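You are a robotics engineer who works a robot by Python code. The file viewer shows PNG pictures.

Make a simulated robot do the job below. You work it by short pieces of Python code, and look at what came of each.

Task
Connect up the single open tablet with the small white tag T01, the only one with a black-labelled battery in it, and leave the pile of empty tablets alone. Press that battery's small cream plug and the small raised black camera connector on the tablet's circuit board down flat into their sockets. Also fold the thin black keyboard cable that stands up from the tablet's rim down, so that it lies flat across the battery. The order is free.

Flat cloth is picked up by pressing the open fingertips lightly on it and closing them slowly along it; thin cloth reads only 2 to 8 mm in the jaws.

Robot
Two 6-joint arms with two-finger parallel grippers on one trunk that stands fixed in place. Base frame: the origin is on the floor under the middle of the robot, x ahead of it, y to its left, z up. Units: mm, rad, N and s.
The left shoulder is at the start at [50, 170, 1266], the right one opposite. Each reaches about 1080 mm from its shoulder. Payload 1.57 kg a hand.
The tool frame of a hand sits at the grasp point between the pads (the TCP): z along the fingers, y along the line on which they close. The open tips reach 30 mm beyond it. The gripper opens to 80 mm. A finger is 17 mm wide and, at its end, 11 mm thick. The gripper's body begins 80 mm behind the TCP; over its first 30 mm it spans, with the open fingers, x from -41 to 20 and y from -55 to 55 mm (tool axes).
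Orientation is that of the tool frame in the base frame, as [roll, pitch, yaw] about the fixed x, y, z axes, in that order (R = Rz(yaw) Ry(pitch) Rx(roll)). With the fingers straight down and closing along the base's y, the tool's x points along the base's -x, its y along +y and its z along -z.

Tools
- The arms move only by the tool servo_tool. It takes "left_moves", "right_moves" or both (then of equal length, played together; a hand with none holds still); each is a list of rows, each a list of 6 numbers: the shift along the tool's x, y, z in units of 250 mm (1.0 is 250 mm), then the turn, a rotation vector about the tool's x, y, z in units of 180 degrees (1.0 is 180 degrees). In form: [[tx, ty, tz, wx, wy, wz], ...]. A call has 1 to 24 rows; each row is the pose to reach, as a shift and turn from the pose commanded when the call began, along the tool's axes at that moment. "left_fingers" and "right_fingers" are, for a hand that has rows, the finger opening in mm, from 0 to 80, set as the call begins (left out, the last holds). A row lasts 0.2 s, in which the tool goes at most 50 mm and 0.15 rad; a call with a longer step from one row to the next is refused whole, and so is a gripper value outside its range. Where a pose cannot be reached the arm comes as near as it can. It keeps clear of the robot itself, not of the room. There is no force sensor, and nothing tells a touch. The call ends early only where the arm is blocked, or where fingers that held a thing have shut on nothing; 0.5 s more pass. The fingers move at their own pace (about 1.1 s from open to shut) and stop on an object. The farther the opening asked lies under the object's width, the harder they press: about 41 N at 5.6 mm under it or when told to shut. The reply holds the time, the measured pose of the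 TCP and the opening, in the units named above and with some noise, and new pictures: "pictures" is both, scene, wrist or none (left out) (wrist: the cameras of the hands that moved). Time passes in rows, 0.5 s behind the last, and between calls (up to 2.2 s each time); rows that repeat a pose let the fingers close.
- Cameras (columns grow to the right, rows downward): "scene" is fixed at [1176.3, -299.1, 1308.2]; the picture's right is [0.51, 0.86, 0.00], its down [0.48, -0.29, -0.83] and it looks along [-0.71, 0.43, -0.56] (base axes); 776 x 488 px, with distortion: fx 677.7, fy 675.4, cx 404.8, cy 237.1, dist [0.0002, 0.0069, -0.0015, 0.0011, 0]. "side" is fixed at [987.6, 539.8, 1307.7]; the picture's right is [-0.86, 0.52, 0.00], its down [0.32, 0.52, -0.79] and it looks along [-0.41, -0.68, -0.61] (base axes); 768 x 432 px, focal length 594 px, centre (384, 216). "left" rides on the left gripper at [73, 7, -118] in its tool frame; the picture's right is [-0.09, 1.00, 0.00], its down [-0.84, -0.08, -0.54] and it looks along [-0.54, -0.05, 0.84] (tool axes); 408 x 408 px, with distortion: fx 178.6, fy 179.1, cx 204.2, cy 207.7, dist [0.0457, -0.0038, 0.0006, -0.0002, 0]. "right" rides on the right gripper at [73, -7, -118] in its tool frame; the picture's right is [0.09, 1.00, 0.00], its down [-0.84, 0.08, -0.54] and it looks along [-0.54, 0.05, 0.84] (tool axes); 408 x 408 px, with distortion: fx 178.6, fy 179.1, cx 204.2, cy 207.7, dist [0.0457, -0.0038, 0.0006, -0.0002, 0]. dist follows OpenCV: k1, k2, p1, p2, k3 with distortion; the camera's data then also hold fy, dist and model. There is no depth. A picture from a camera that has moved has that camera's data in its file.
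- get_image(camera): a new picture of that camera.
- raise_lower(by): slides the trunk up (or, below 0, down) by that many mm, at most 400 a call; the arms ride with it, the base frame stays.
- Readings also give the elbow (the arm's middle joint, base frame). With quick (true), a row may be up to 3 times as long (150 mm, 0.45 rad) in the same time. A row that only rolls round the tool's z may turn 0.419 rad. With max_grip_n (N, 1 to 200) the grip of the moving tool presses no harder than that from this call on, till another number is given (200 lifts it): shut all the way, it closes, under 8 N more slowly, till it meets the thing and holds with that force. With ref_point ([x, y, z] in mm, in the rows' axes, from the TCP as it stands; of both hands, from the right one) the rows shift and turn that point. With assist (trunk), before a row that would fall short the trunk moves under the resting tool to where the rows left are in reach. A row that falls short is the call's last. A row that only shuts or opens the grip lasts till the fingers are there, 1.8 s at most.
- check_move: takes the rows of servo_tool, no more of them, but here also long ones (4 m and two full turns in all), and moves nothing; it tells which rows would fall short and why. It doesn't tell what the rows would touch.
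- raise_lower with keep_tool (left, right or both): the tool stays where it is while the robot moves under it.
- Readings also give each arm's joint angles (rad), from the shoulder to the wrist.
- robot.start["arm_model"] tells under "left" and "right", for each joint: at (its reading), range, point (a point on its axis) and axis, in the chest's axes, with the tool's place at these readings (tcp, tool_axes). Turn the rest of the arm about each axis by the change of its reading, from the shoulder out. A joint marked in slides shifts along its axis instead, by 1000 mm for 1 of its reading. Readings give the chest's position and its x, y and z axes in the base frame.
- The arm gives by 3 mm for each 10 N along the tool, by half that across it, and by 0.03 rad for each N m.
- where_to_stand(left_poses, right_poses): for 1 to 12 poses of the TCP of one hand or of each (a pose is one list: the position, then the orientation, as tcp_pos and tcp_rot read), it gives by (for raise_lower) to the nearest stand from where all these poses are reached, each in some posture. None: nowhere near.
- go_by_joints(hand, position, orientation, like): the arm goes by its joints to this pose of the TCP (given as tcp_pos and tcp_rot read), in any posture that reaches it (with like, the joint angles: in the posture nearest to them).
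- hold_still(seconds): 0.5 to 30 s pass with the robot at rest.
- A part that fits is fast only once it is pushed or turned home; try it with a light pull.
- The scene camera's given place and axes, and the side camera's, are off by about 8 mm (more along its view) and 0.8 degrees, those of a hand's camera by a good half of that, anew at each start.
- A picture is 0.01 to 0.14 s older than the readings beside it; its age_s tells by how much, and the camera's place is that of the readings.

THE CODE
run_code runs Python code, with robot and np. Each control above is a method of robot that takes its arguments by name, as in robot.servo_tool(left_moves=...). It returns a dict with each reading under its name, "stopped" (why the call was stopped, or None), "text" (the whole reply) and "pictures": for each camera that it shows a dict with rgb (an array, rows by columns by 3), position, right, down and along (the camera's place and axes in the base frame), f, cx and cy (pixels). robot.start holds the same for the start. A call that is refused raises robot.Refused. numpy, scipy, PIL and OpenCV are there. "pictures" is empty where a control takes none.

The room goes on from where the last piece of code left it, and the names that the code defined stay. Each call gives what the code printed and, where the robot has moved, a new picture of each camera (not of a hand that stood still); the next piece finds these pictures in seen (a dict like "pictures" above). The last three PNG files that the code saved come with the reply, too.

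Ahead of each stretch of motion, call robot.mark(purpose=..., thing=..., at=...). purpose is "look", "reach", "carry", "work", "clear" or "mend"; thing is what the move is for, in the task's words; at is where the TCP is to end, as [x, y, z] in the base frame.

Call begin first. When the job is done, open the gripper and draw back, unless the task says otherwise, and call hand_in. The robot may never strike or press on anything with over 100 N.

Request:
begin()

```text
The code runs in /workdir/runs/start0.
time: 0.0
left_tcp_pos: [792.7, 169.8, 1044.5]
left_tcp_rot: [-3.14, 0.002, -3.141]
left_gripper_width: 80.0
left_joint angles: [0.0, 0.0, 0.157, 0.185, 0.0, -1.571, 0.0]
left_elbow: [692.5, 172.2, 1264.1]
right_tcp_pos: [596.0, -217.0, 1044.8]
right_tcp_rot: [-3.142, 0.001, -3.141]
right_gripper_width: 80.1
right_joint angles: [0.087, 0.0, 0.066, 0.082, 0.0, -1.571, -0.087]
right_elbow: [496.5, -206.7, 1266.8]
trunk travel left (down, up): [-771.0, 199.0]
chest position: [1.6, -0.2, 1264.1]
chest axes: [[1.0, 0.0004, -0.0007], [-0.0004, 1.0, 0.0001], [0.0007, -0.0001, 1.0]]
at 0 s; pictures: scene, right, left, side
```

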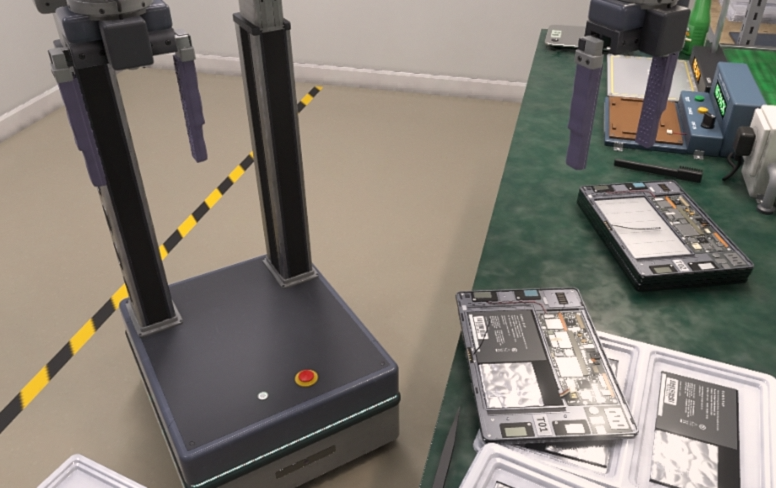

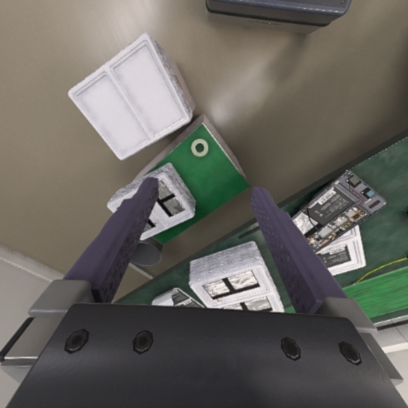

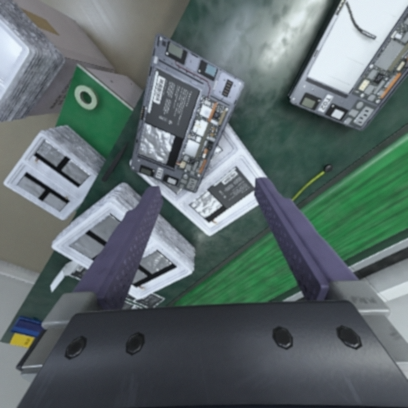

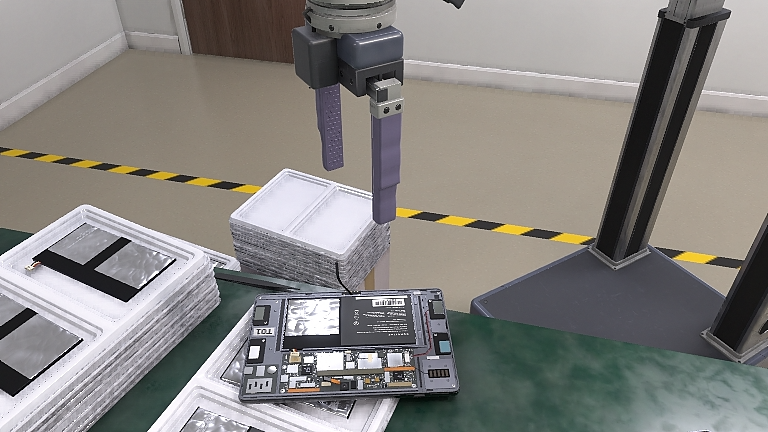

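```python
from PIL import Image
import cv2
print(robot.start.keys())
P=robot.start['pictures']
for k,v in P.items():
    print(k,{a:(b if a!='rgb' else b.shape) for a,b in v.items()})
def crop(p,box,s,name):
    im=Image.fromarray(p['rgb'] if isinstance(p,dict) else p).crop(box)
    im=im.resize((im.width*s,im.height*s),Image.BICUBIC); im.save(name)
crop(P['scene'],(440,270,660,460),5,'a.png')
crop(P['side'],(225,250,475,415),5,'b.png')
crop(P['left'],(120,25,260,205),6,'c.png')
print(robot.start['arm_model'])
```

```text
dict_keys(['stopped', 'text', 'time', 'left_tcp_pos', 'left_tcp_rot', 'left_gripper_width', 'left_joint angles', 'left_elbow', 'right_tcp_pos', 'right_tcp_rot', 'right_gripper_width', 'right_joint angles', 'right_elbow', 'trunk travel left (down, up)', 'chest position', 'chest axes', 'pictures', 'arm_model'])
scene {'position': array([1176.3, -299.1, 1308.2]), 'right': array([0.5135, 0.8581, 0.    ]), 'down': array([ 0.4811, -0.2879, -0.8281]), 'along': array([-0.7105,  0.4252, -0.5606]), 'f': 677.7, 'cx': 404.8, 'cy': 237.1, 'fy': 675.4, 'dist': array([ 0.0002,  0.0069, -0.0015,  0.0011,  0.    ]), 'model': 'radial', 'age_s': 0.06, 'rgb': (488, 776, 3)}
right {'position': array([ 522.6, -224.2, 1162.1]), 'right': array([-0.0933,  0.9957, -0.001 ]), 'down': array([0.8372, 0.079 , 0.5412]), 'along': array([ 0.5389,  0.0496, -0.841 ]), 'f': 178.6, 'cx': 204.2, 'cy': 207.7, 'fy': 179.1, 'dist': array([ 0.0457, -0.0038,  0.0006, -0.0002,  0.    ]), 'model': 'radial', 'age_s': 0.037, 'rgb': (408, 408, 3)}
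left {'position': array([ 719.7,  176.4, 1161.8]), 'right': array([ 9.110e-02,  9.959e-01, -2.000e-04]), 'down': array([ 0.8375, -0.0765,  0.541 ]), 'along': array([ 0.5387, -0.0494, -0.8411]), 'f': 178.6, 'cx': 204.2, 'cy': 207.7, 'fy': 179.1, 'dist': array([ 0.0457, -0.0038,  0.0006, -0.0002,  0.    ]), 'model': 'radial', 'age_s': 0.021, 'rgb': (408, 408, 3)}
side {'position': array([ 987.6,  539.8, 1307.7]), 'right': array([-0.8559,  0.5171,  0.    ]), 'down': array([ 0.3151,  0.5215, -0.793 ]), 'along': array([-0.4101, -0.6787, -0.6093]), 'f': 593.5, 'cx': 384.0, 'cy': 216.0, 'age_s': 0.115, 'rgb': (432, 768, 3)}
{'left': {'at': [0.0, 0.0, 0.15725, 0.18535, 0.0, -1.5708, 0.0], 'range': [[-1.8675, 1.8675], [0.0, 0.0], [0.0, 0.24435], [0.0, 0.24435], [-2.86234, 2.86234], [-2.00713, 2.00713], [-3.00197, 3.00197]], 'point': [[49.2, 170.1, -109.3], [49.2, 170.1, 0.7], [486.4, 170.1, 1.0], [691.7, 170.1, 1.1], [691.7, 170.1, 1.1], [791.7, 170.1, 1.2], [791.8, 170.1, -63.8]], 'axis': [[-0.0007, 0.0001, 1.0], [0.0, 0.0, 0.0], [1.0, 0.0, 0.0007], [1.0, 0.0, 0.0007], [-1.0, 0.0, -0.0007], [0.0, -1.0, 0.0], [-0.0006, 0.0, 1.0]], 'slides': [False, False, True, True, False, False, False], 'tcp': [791.9, 170.1, -218.8], 'tool_axes': [[-1.0, 0.0, -0.0006], [0.0, 1.0, 0.0], [0.0006, 0.0, -1.0]]}, 'right': {'at': [0.08639, 0.0, 0.06545, 0.08221, 0.0, -1.57062, -0.08674], 'range': [[-1.8675, 1.8675], [0.0, 0.0], [0.0, 0.24435], [0.0, 0.24435], [-2.86234, 2.86234], [-2.00713, 2.00713], [-3.00197, 3.00197]], 'point': [[49.2, -169.9, -109.3], [49.2, -169.9, 0.7], [393.4, -199.7, 1.0], [495.2, -208.6, 1.0], [495.2, -208.6, 1.0], [594.8, -217.2, 1.1], [594.8, -217.2, -63.9]], 'axis': [[0.0007, -0.0001, -1.0], [0.0, 0.0, 0.0], [0.9963, -0.0863, 0.0007], [0.9963, -0.0863, 0.0007], [0.9963, -0.0863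, 0.0007], [-0.0863, -0.9963, 0.0], [0.0008, 0.0, -1.0]], 'slides': [False, False, True, True, False, False, False], 'tcp': [595.0, -217.2, -218.9], 'tool_axes': [[-1.0, -0.0004, -0.0008], [-0.0004, 1.0, 0.0], [0.0008, 0.0, -1.0]]}}
at 0 s; pictures: a.png, b.png, c.png
```

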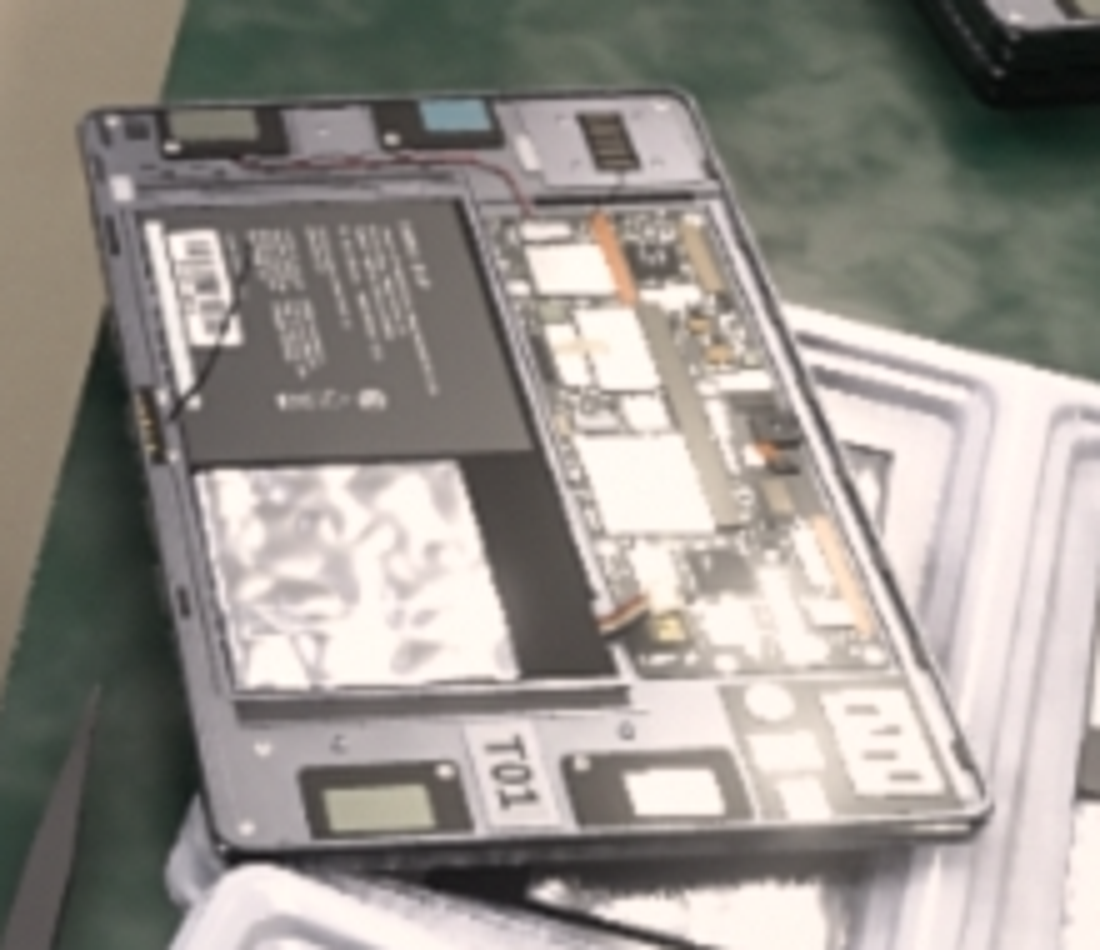

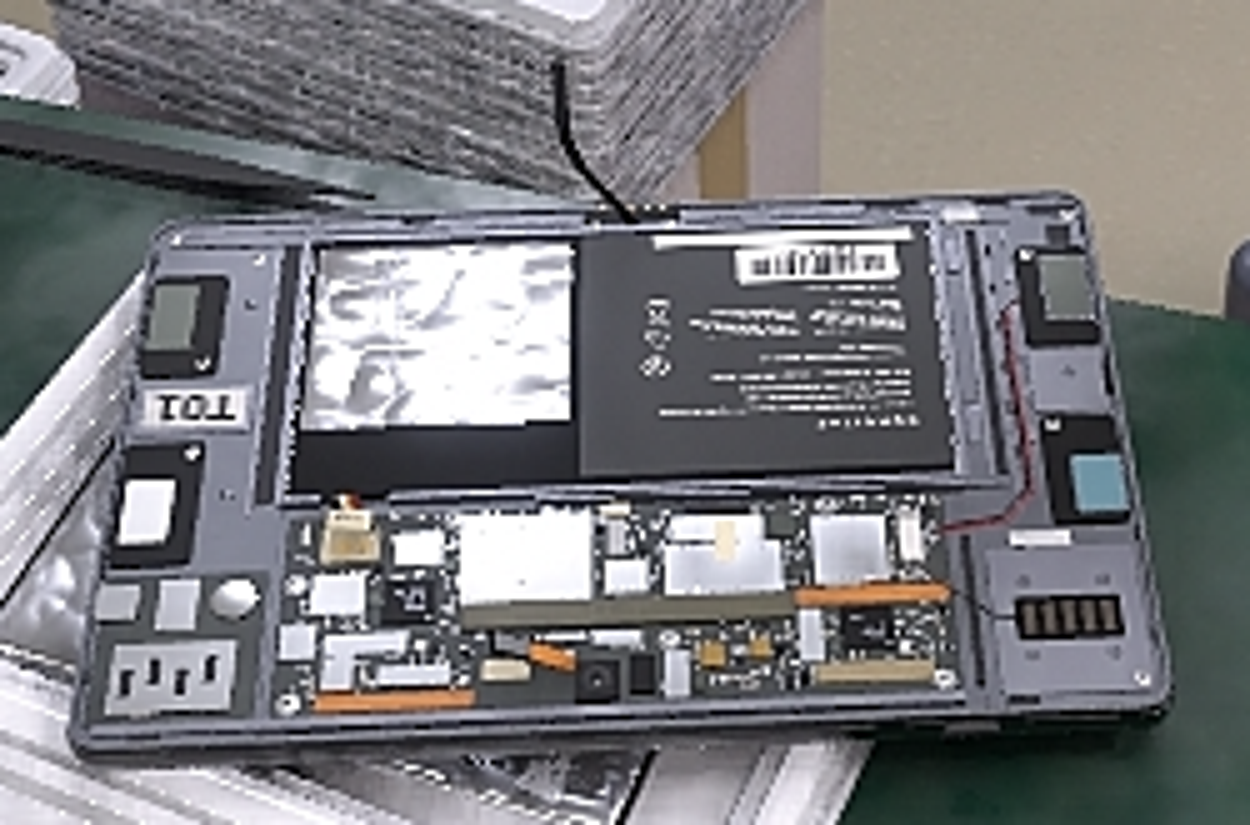

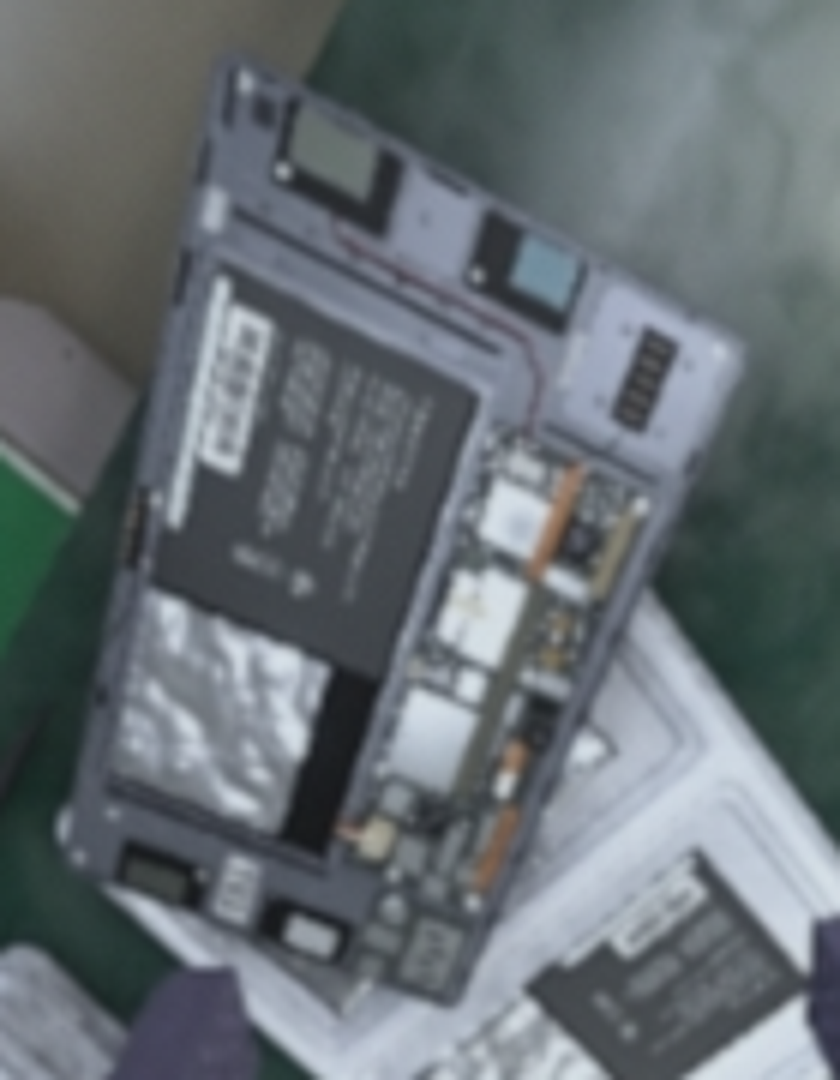

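```python
def avg(cam,n=8):
    ims=[];p=None
    for i in range(n):
        r=robot.get_image(camera=cam)
        p=r['pictures'][cam] if 'pictures' in r else r
        ims.append(p['rgb'].astype(np.float32))
    p=dict(p); p['rgb']=np.clip(np.mean(ims,0)+.5,0,255).astype(np.uint8); p['sd']=np.std(ims,0).mean()
    return p
r=robot.get_image(camera='side'); print(r.keys()); print(r.get('text'))
A={c:avg(c) for c in ['scene','side','left','right']}
print({c:A[c]['sd'] for c in A})
def crop(p,box,s,name,gamma=1.0,grid=0):
    a=p['rgb'] if isinstance(p,dict) else p
    a=(255*(a/255.)**gamma).astype(np.uint8)
    im=Image.fromarray(a).crop(box)
    im=im.resize((im.width*s,im.height*s),Image.LANCZOS)
    if grid:
        from PIL import ImageDraw
        d=ImageDraw.Draw(im)
        for x in range((box[0]//grid+1)*grid,box[2],grid):
            X=(x-box[0]+.5)*s; d.line([(X,0),(X,8)],fill=(255,0,0)); d.text((X+2,8),str(x),fill=(255,0,0))
        for y in range((box[1]//grid+1)*grid,box[3],grid):
            Y=(y-box[1]+.5)*s; d.line([(0,Y),(8,Y)],fill=(255,0,0)); d.text((10,Y-4),str(y),fill=(255,0,0))
    im.save(name); return im
crop(A['scene'],(540,330,630,420),12,'a.png',1.8,10)
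crop(A['side'],(275,335,375,405),12,'b.png',1,10)
crop(A['left'],(165,120,225,190),14,'c.png',1,10)
```

```text
dict_keys(['stopped', 'text', 'taken', 'pictures'])
taken
{'scene': np.float32(0.69004977), 'side': np.float32(0.7003912), 'left': np.float32(4.4987836), 'right': np.float32(4.59464)}
at 0 s; pictures: a.png, b.png, c.png
```

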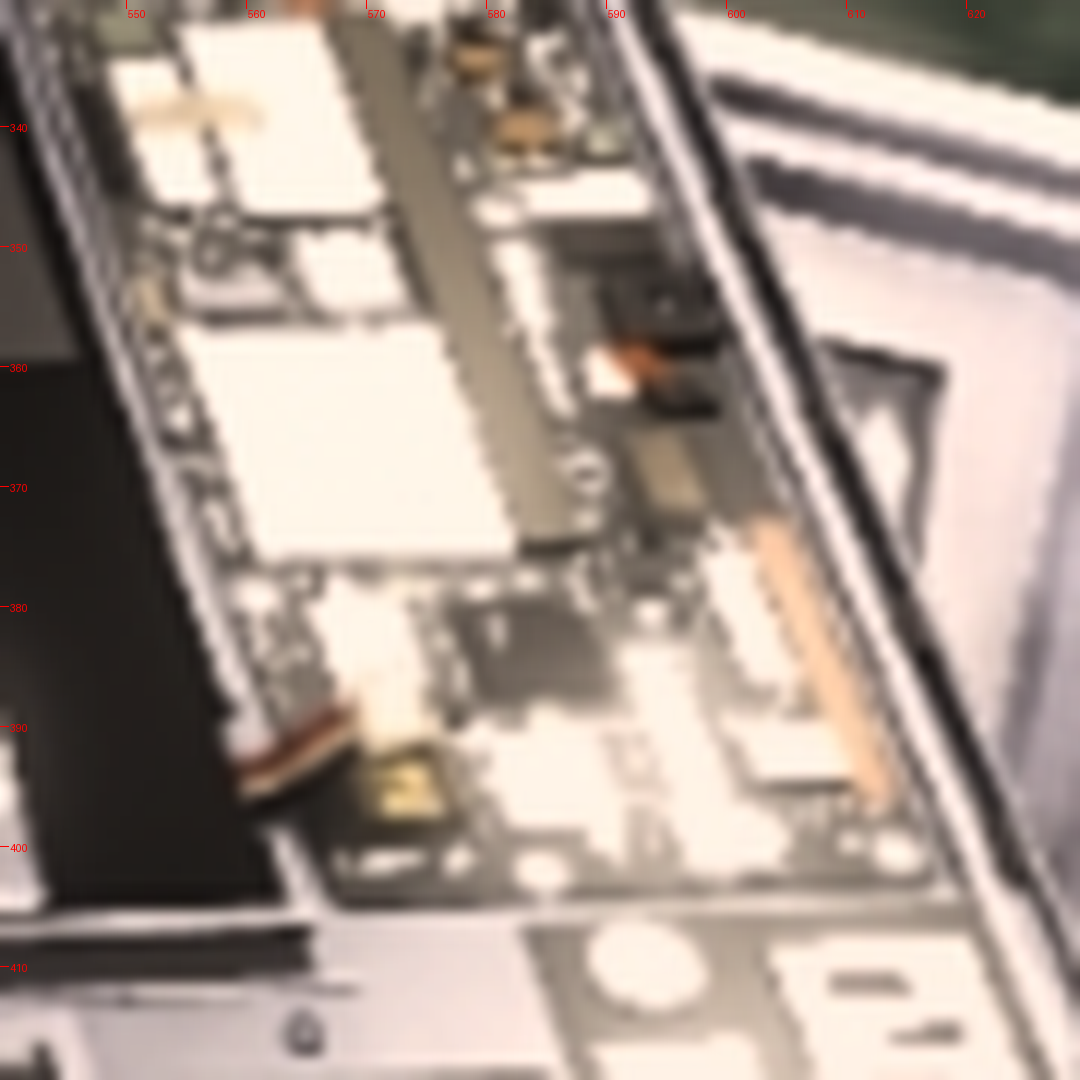

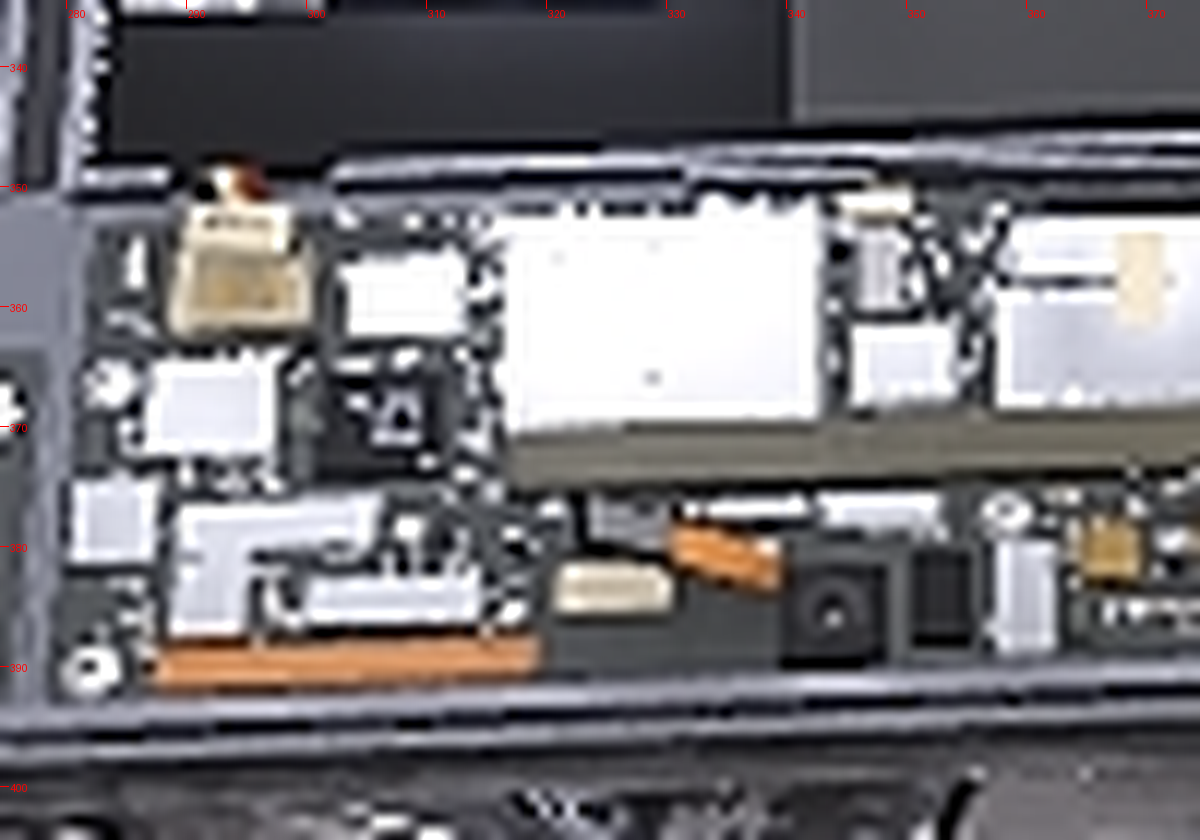

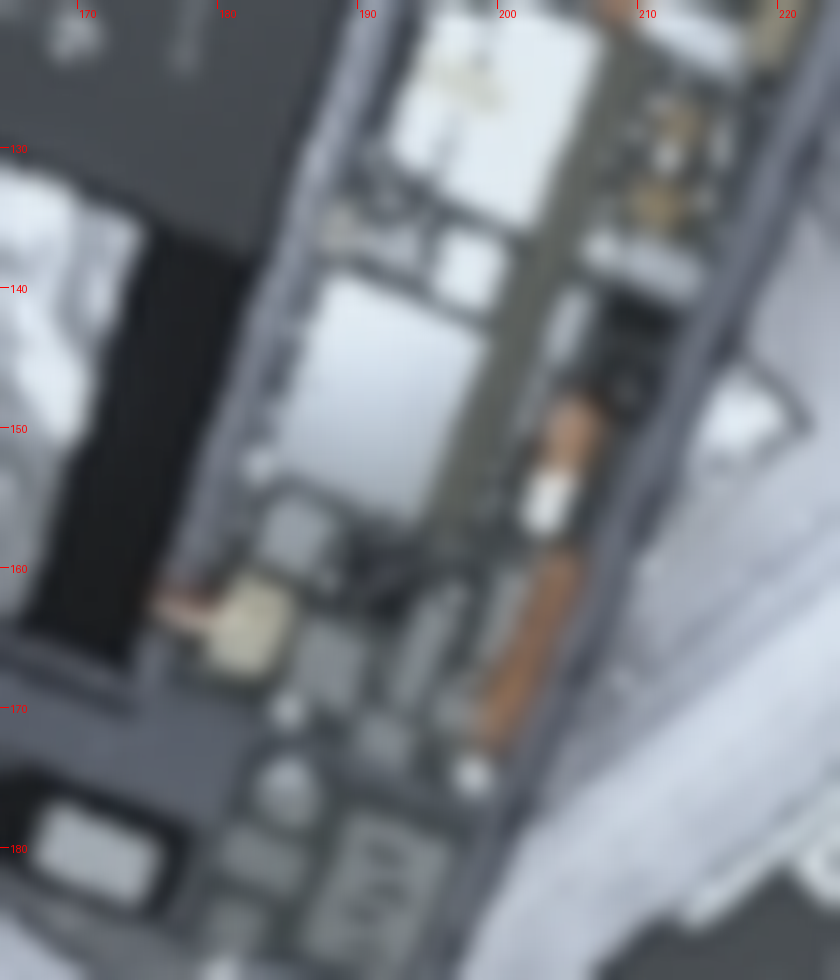

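```python
A['left']=avg('left',24);A['right']=avg('right',24)
crop(A['scene'],(450,280,650,450),7,'a.png',1.3,10)
crop(A['side'],(230,255,465,410),6,'b.png',1,10)
crop(A['left'],(125,30,250,200),8,'c.png',1,10)
```

```text
at 0 s; pictures: a.png, b.png, c.png
```

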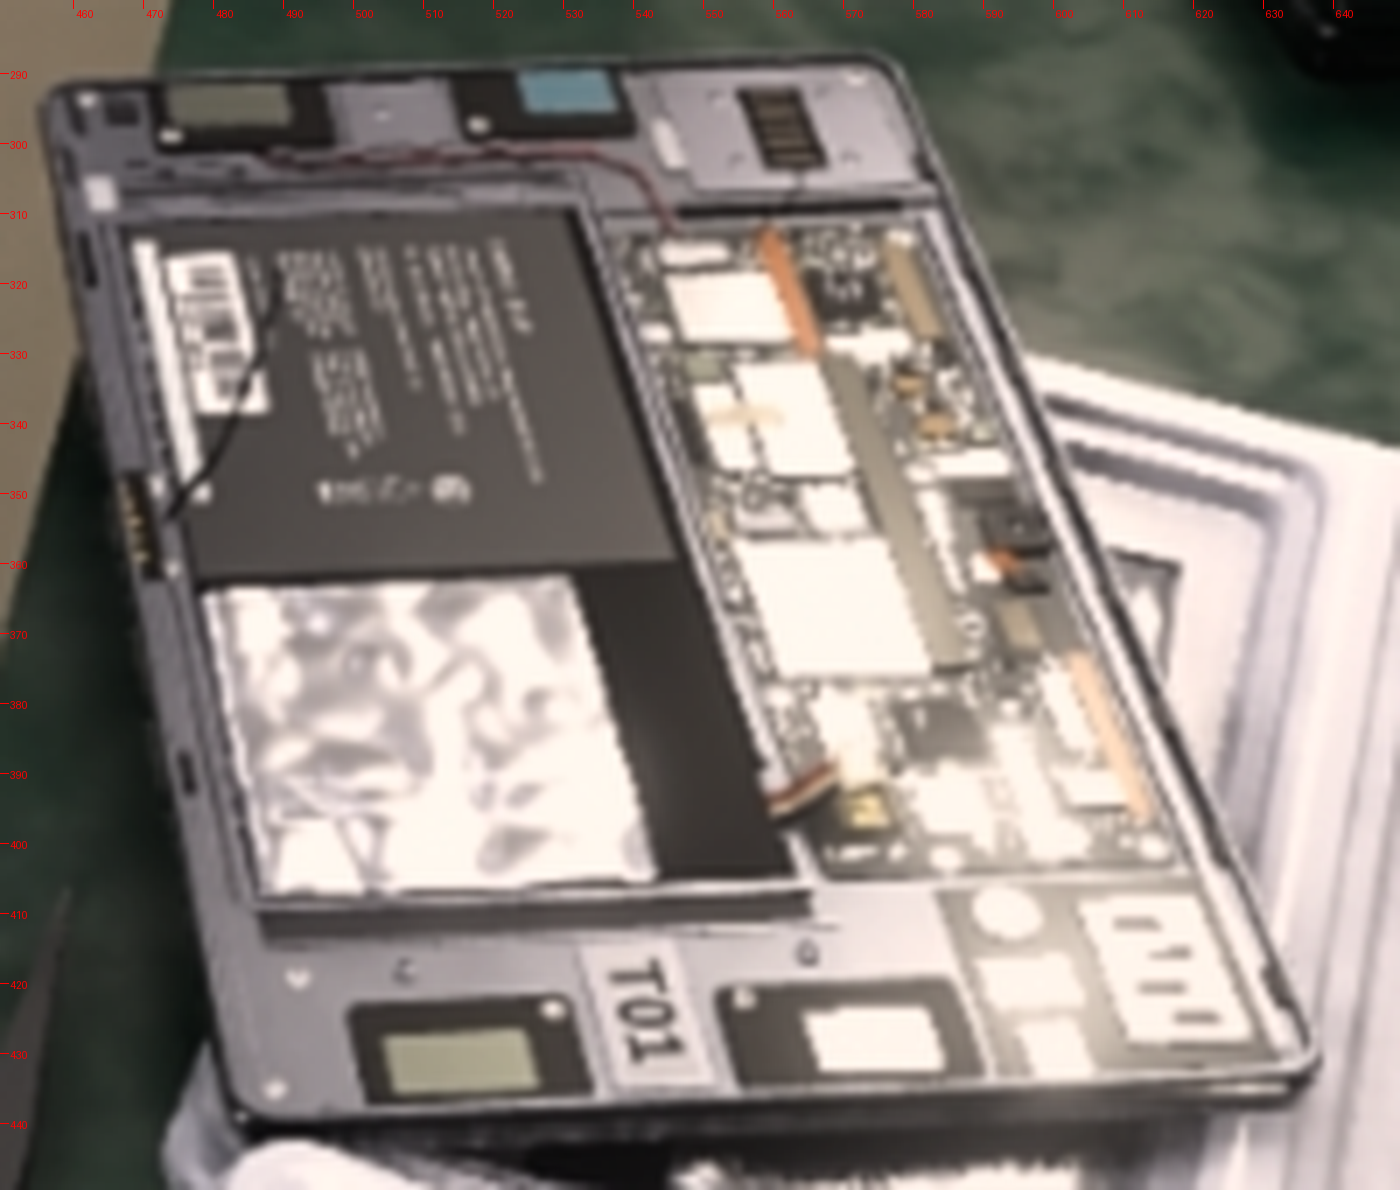

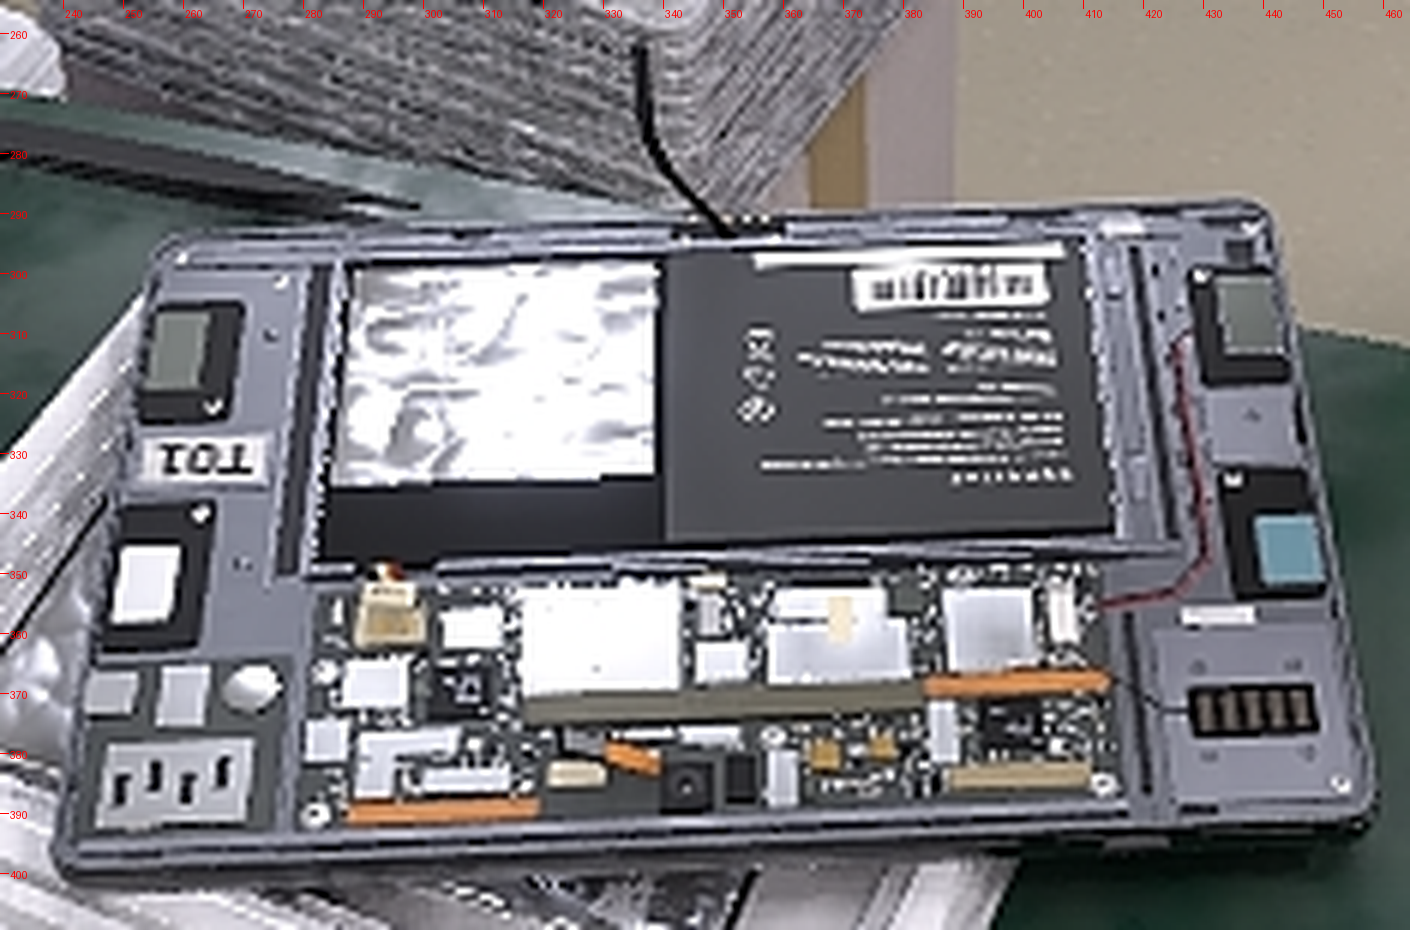

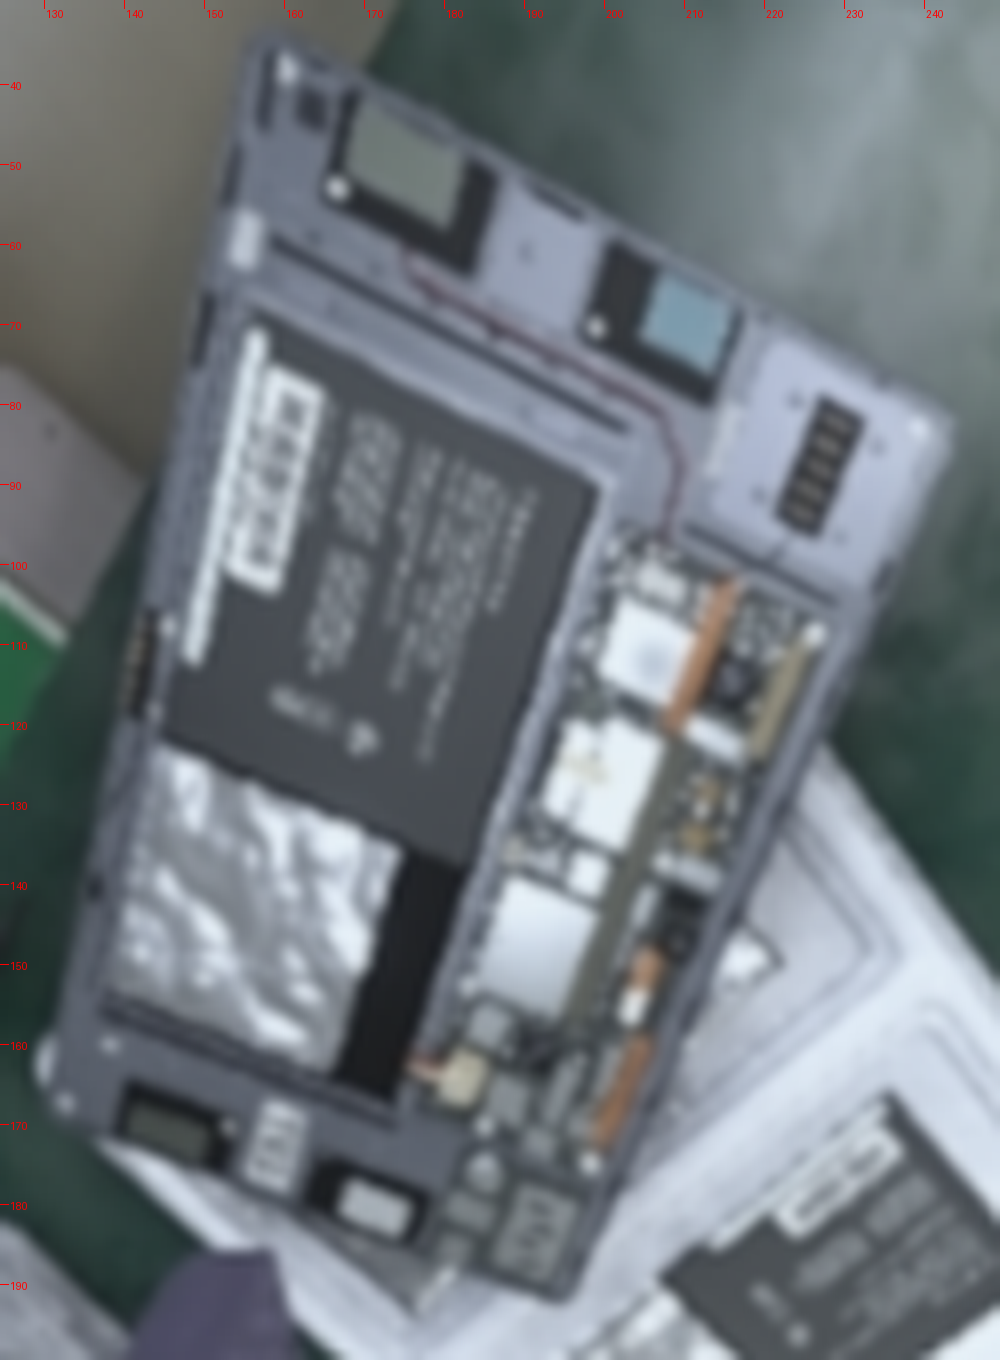

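```python
from scipy.spatial.transform import Rotation as Rot
from scipy.optimize import least_squares
np.set_printoptions(precision=2,suppress=True,linewidth=160)
def mkcam(p):
    return dict(pos=np.array(p['position'],float),R=Rot.from_matrix(np.array([p['right'],p['down'],p['along']],float)).as_matrix(),f=p['f'],fy=p.get('fy',p['f']),cx=p['cx'],cy=p['cy'],dist=np.array(p.get('dist',np.zeros(5)),float))
def adj(c,d):
    c=dict(c); c['pos']=c['pos']+c['R'].T@d[:3]; c['R']=Rot.from_rotvec(d[3:6]).as_matrix()@c['R']; return c
def proj(c,X):
    X=np.atleast_2d(X); q=(X-c['pos'])@c['R'].T; x=q[:,0]/q[:,2]; y=q[:,1]/q[:,2]
    k1,k2,p1,p2,k3=c['dist']; r2=x*x+y*y; s=1+k1*r2+k2*r2**2+k3*r2**3
    xd=x*s+2*p1*x*y+p2*(r2+2*x*x); yd=y*s+p1*(r2+2*y*y)+2*p2*x*y
    return np.squeeze(np.c_[c['f']*xd+c['cx'],c['fy']*yd+c['cy']])
def ray(c,uv):
    K=np.array([[c['f'],0,c['cx']],[0,c['fy'],c['cy']],[0,0,1]])
    n=cv2.undistortPoints(np.array([[uv]],float),K,c['dist'])[0,0]
    d=c['R'].T@np.array([n[0],n[1],1]); return d/np.linalg.norm(d)
def tri(obs):
    M=np.zeros((3,3));b=np.zeros(3)
    for c,uv in obs:
        d=ray(c,uv);Q=np.eye(3)-np.outer(d,d);M+=Q;b+=Q@c['pos']
    X=np.linalg.solve(M,b); return X,[np.round(proj(c,X)-uv,2) for c,uv in obs]
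def onz(c,uv,z):
    d=ray(c,uv); return c['pos']+d*(z-c['pos'][2])/d[2]
C0={k:mkcam(A[k]) for k in A}
def px(box,s): return lambda x,y: np.array([box[0]+x/s-.5,box[1]+y/s-.5])
a=px((450,280),7);b=px((230,255),6);c=px((125,30),8)
LM={'s1':dict(scene=a(88,99),side=b(1250,229),left=c(288,69)),
's2':dict(scene=a(171,135),side=b(1201,276),left=c(337,187)),
's3':dict(scene=a(479,124),side=b(1234,480),left=c(597,327)),
's4':dict(scene=a(856,77),side=b(1341,783),left=c(918,428)),
's5':dict(scene=a(901,237),side=b(1102,783),left=c(815,633)),
's6':dict(scene=a(1153,848),side=b(315,814),left=c(590,1162)),
's7':dict(scene=a(946,858),side=b(326,672),left=c(485,1125)),
's8':dict(scene=a(744,997),side=b(201,513)),
's9':dict(scene=a(553,1009),side=b(213,406),left=c(229,1126)),
's10':dict(scene=a(298,978),side=b(281,280),left=c(110,1044)),
's11':dict(scene=a(275,1088),side=b(182,258),left=c(66,1103)),
'blue':dict(scene=a(567,92),side=b(1288,549),left=c(685,322))}
for k,v in LM.items(): print(k,*tri([(C0[n],uv) for n,uv in v.items()]))
crop(A['scene'],(555,20,695,180),7,'a.png',1,10)
crop(A['side'],(300,70,420,235),7,'b.png',1,10)
crop(A['right'],(280,160,400,270),9,'c.png',1,10)
```

```text
s1 [644.03 109.53 766.3 ] [array([3.96, 2.65]), array([ 1.84, -1.44]), array([-2.42, -1.69])]
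s2 [661.48 115.82 767.23] [array([4.36, 2.87]), array([ 1.66, -1.72]), array([-2.27, -1.95])]
s3 [687.8  165.98 767.67] [array([5.39, 2.54]), array([ 2.06, -1.75]), array([-2.62, -1.97])]
s4 [711.79 234.81 767.38] [array([6.13, 2.02]), array([ 2.61, -2.18]), array([-2.74, -1.76])]
s5 [748.74 211.63 766.5 ] [array([6.42, 2.17]), array([ 2.53, -2.24]), array([-2.43, -1.63])]
s6 [875.   144.51 769.13] [array([7.95, 2.77]), array([ 2.21, -2.89]), array([-1.6 , -1.55])]
s7 [860.92 116.09 769.29] [array([7.65, 3.08]), array([ 1.75, -2.86]), array([-1.55, -1.67])]
s8 [864.6  68.2 769.7] [array([3.77, 4.06]), array([ 3.19, -3.38])]
s9 [854.54  44.83 771.72] [array([6.64, 3.65]), array([ 1.4 , -2.73]), array([-1.28, -1.47])]
s10 [829.35  17.71 769.82] [array([5.71, 3.29]), array([ 0.76, -2.22]), array([-1.32, -1.54])]
s11 [844.6    1.75 771.19] [array([5.59, 3.66]), array([ 0.95, -2.61]), array([-0.99, -1.38])]
blue [688.72 185.35 767.61] [array([5.31, 2.54]), array([ 2.01, -2.03]), array([-2.36, -1.98])]
at 0 s; pictures: a.png, b.png, c.png
```

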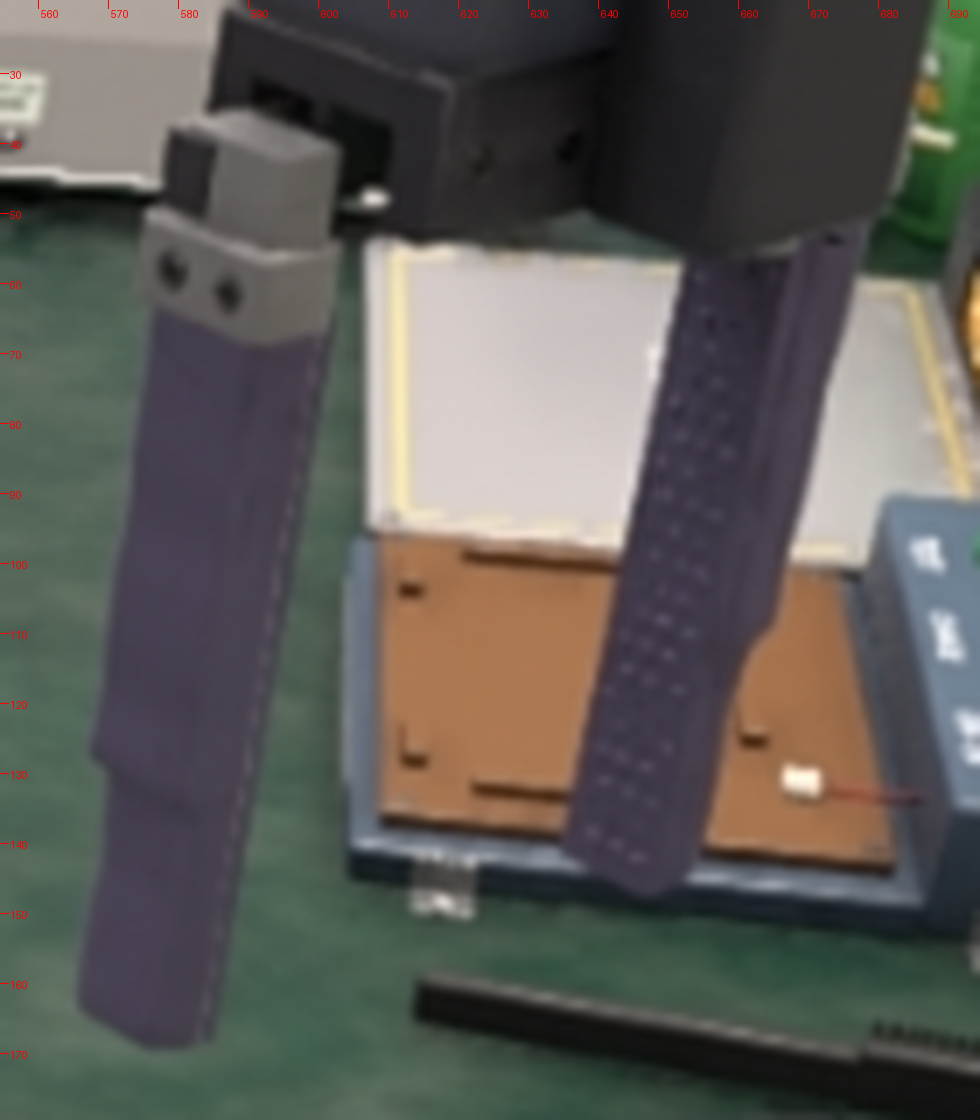

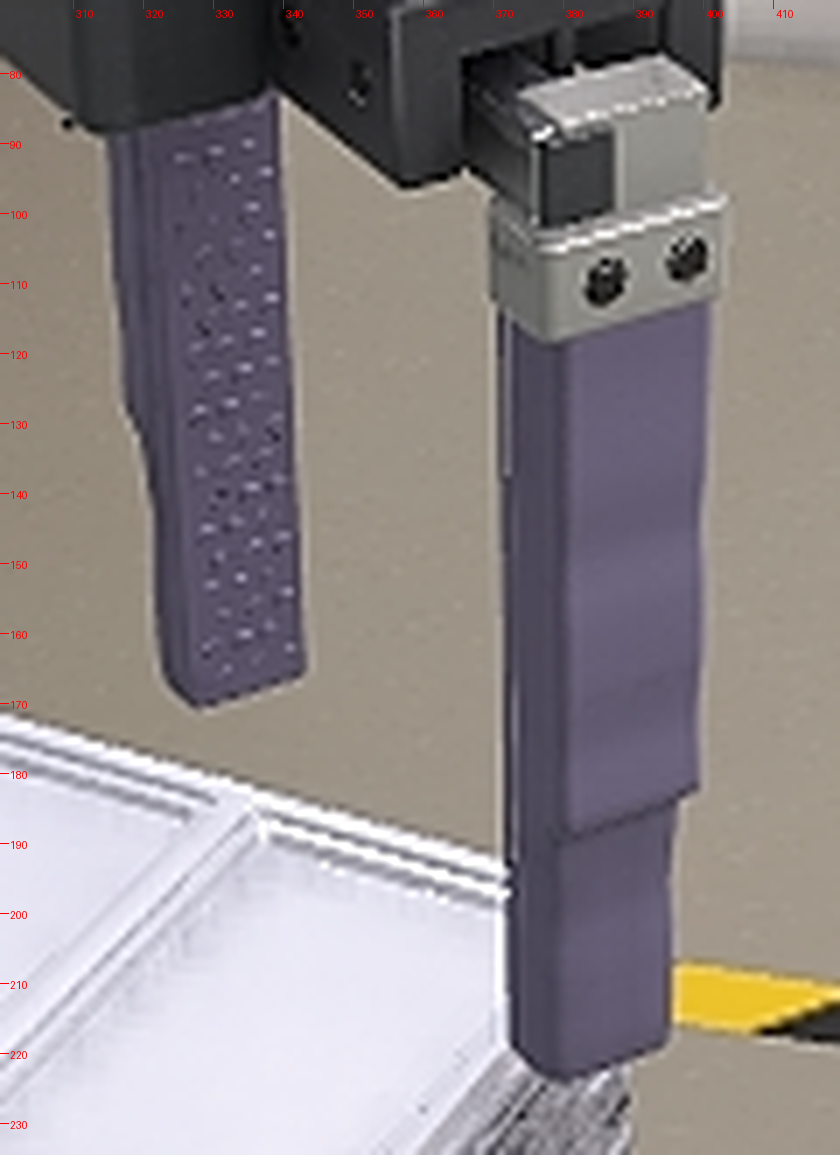

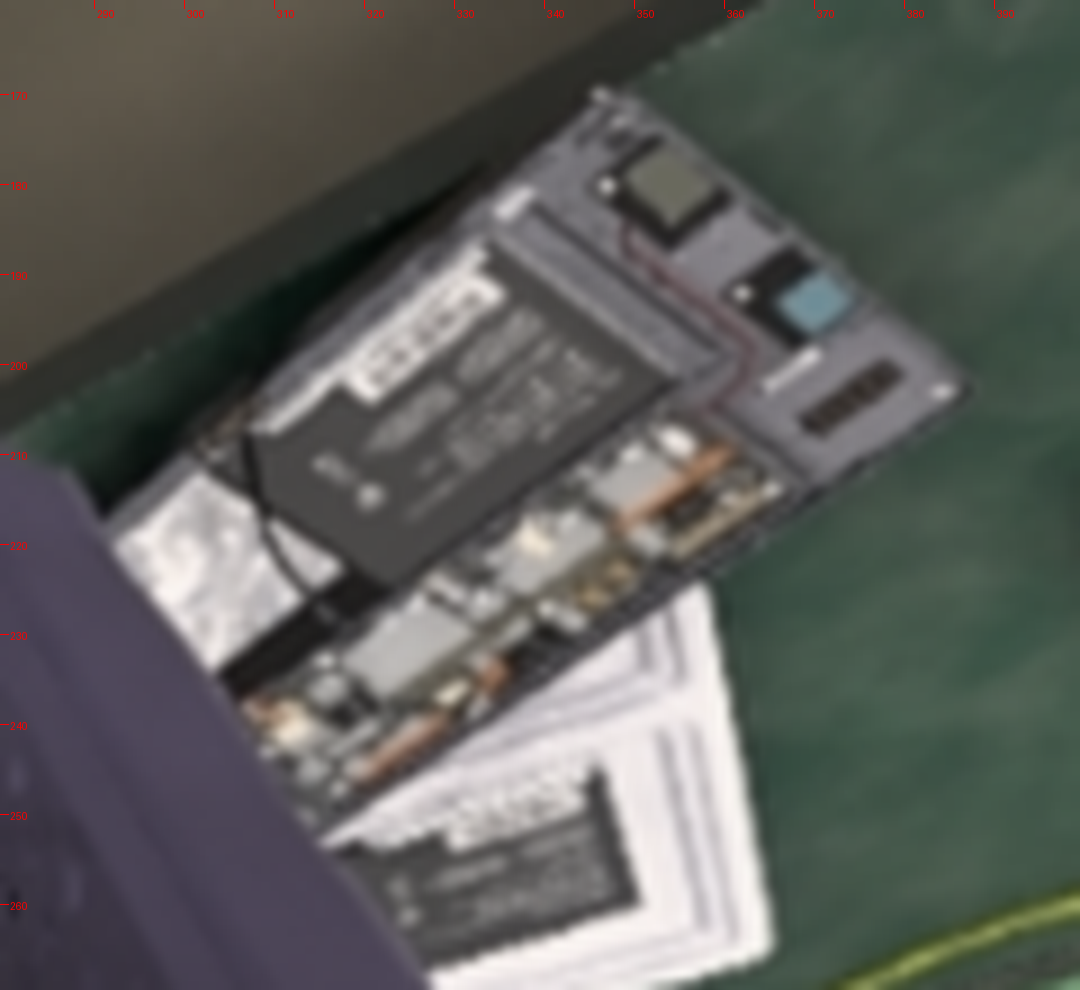

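```python
crop(A['scene'],(40,20,230,200),6,'a.png',0.8,10)
crop(A['scene'],(420,150,776,488),3,'b.png',1,20)
crop(A['left'],(0,0,408,320),3,'c.png',1,20)
```

```text
at 0 s; pictures: a.png, b.png, c.png
```

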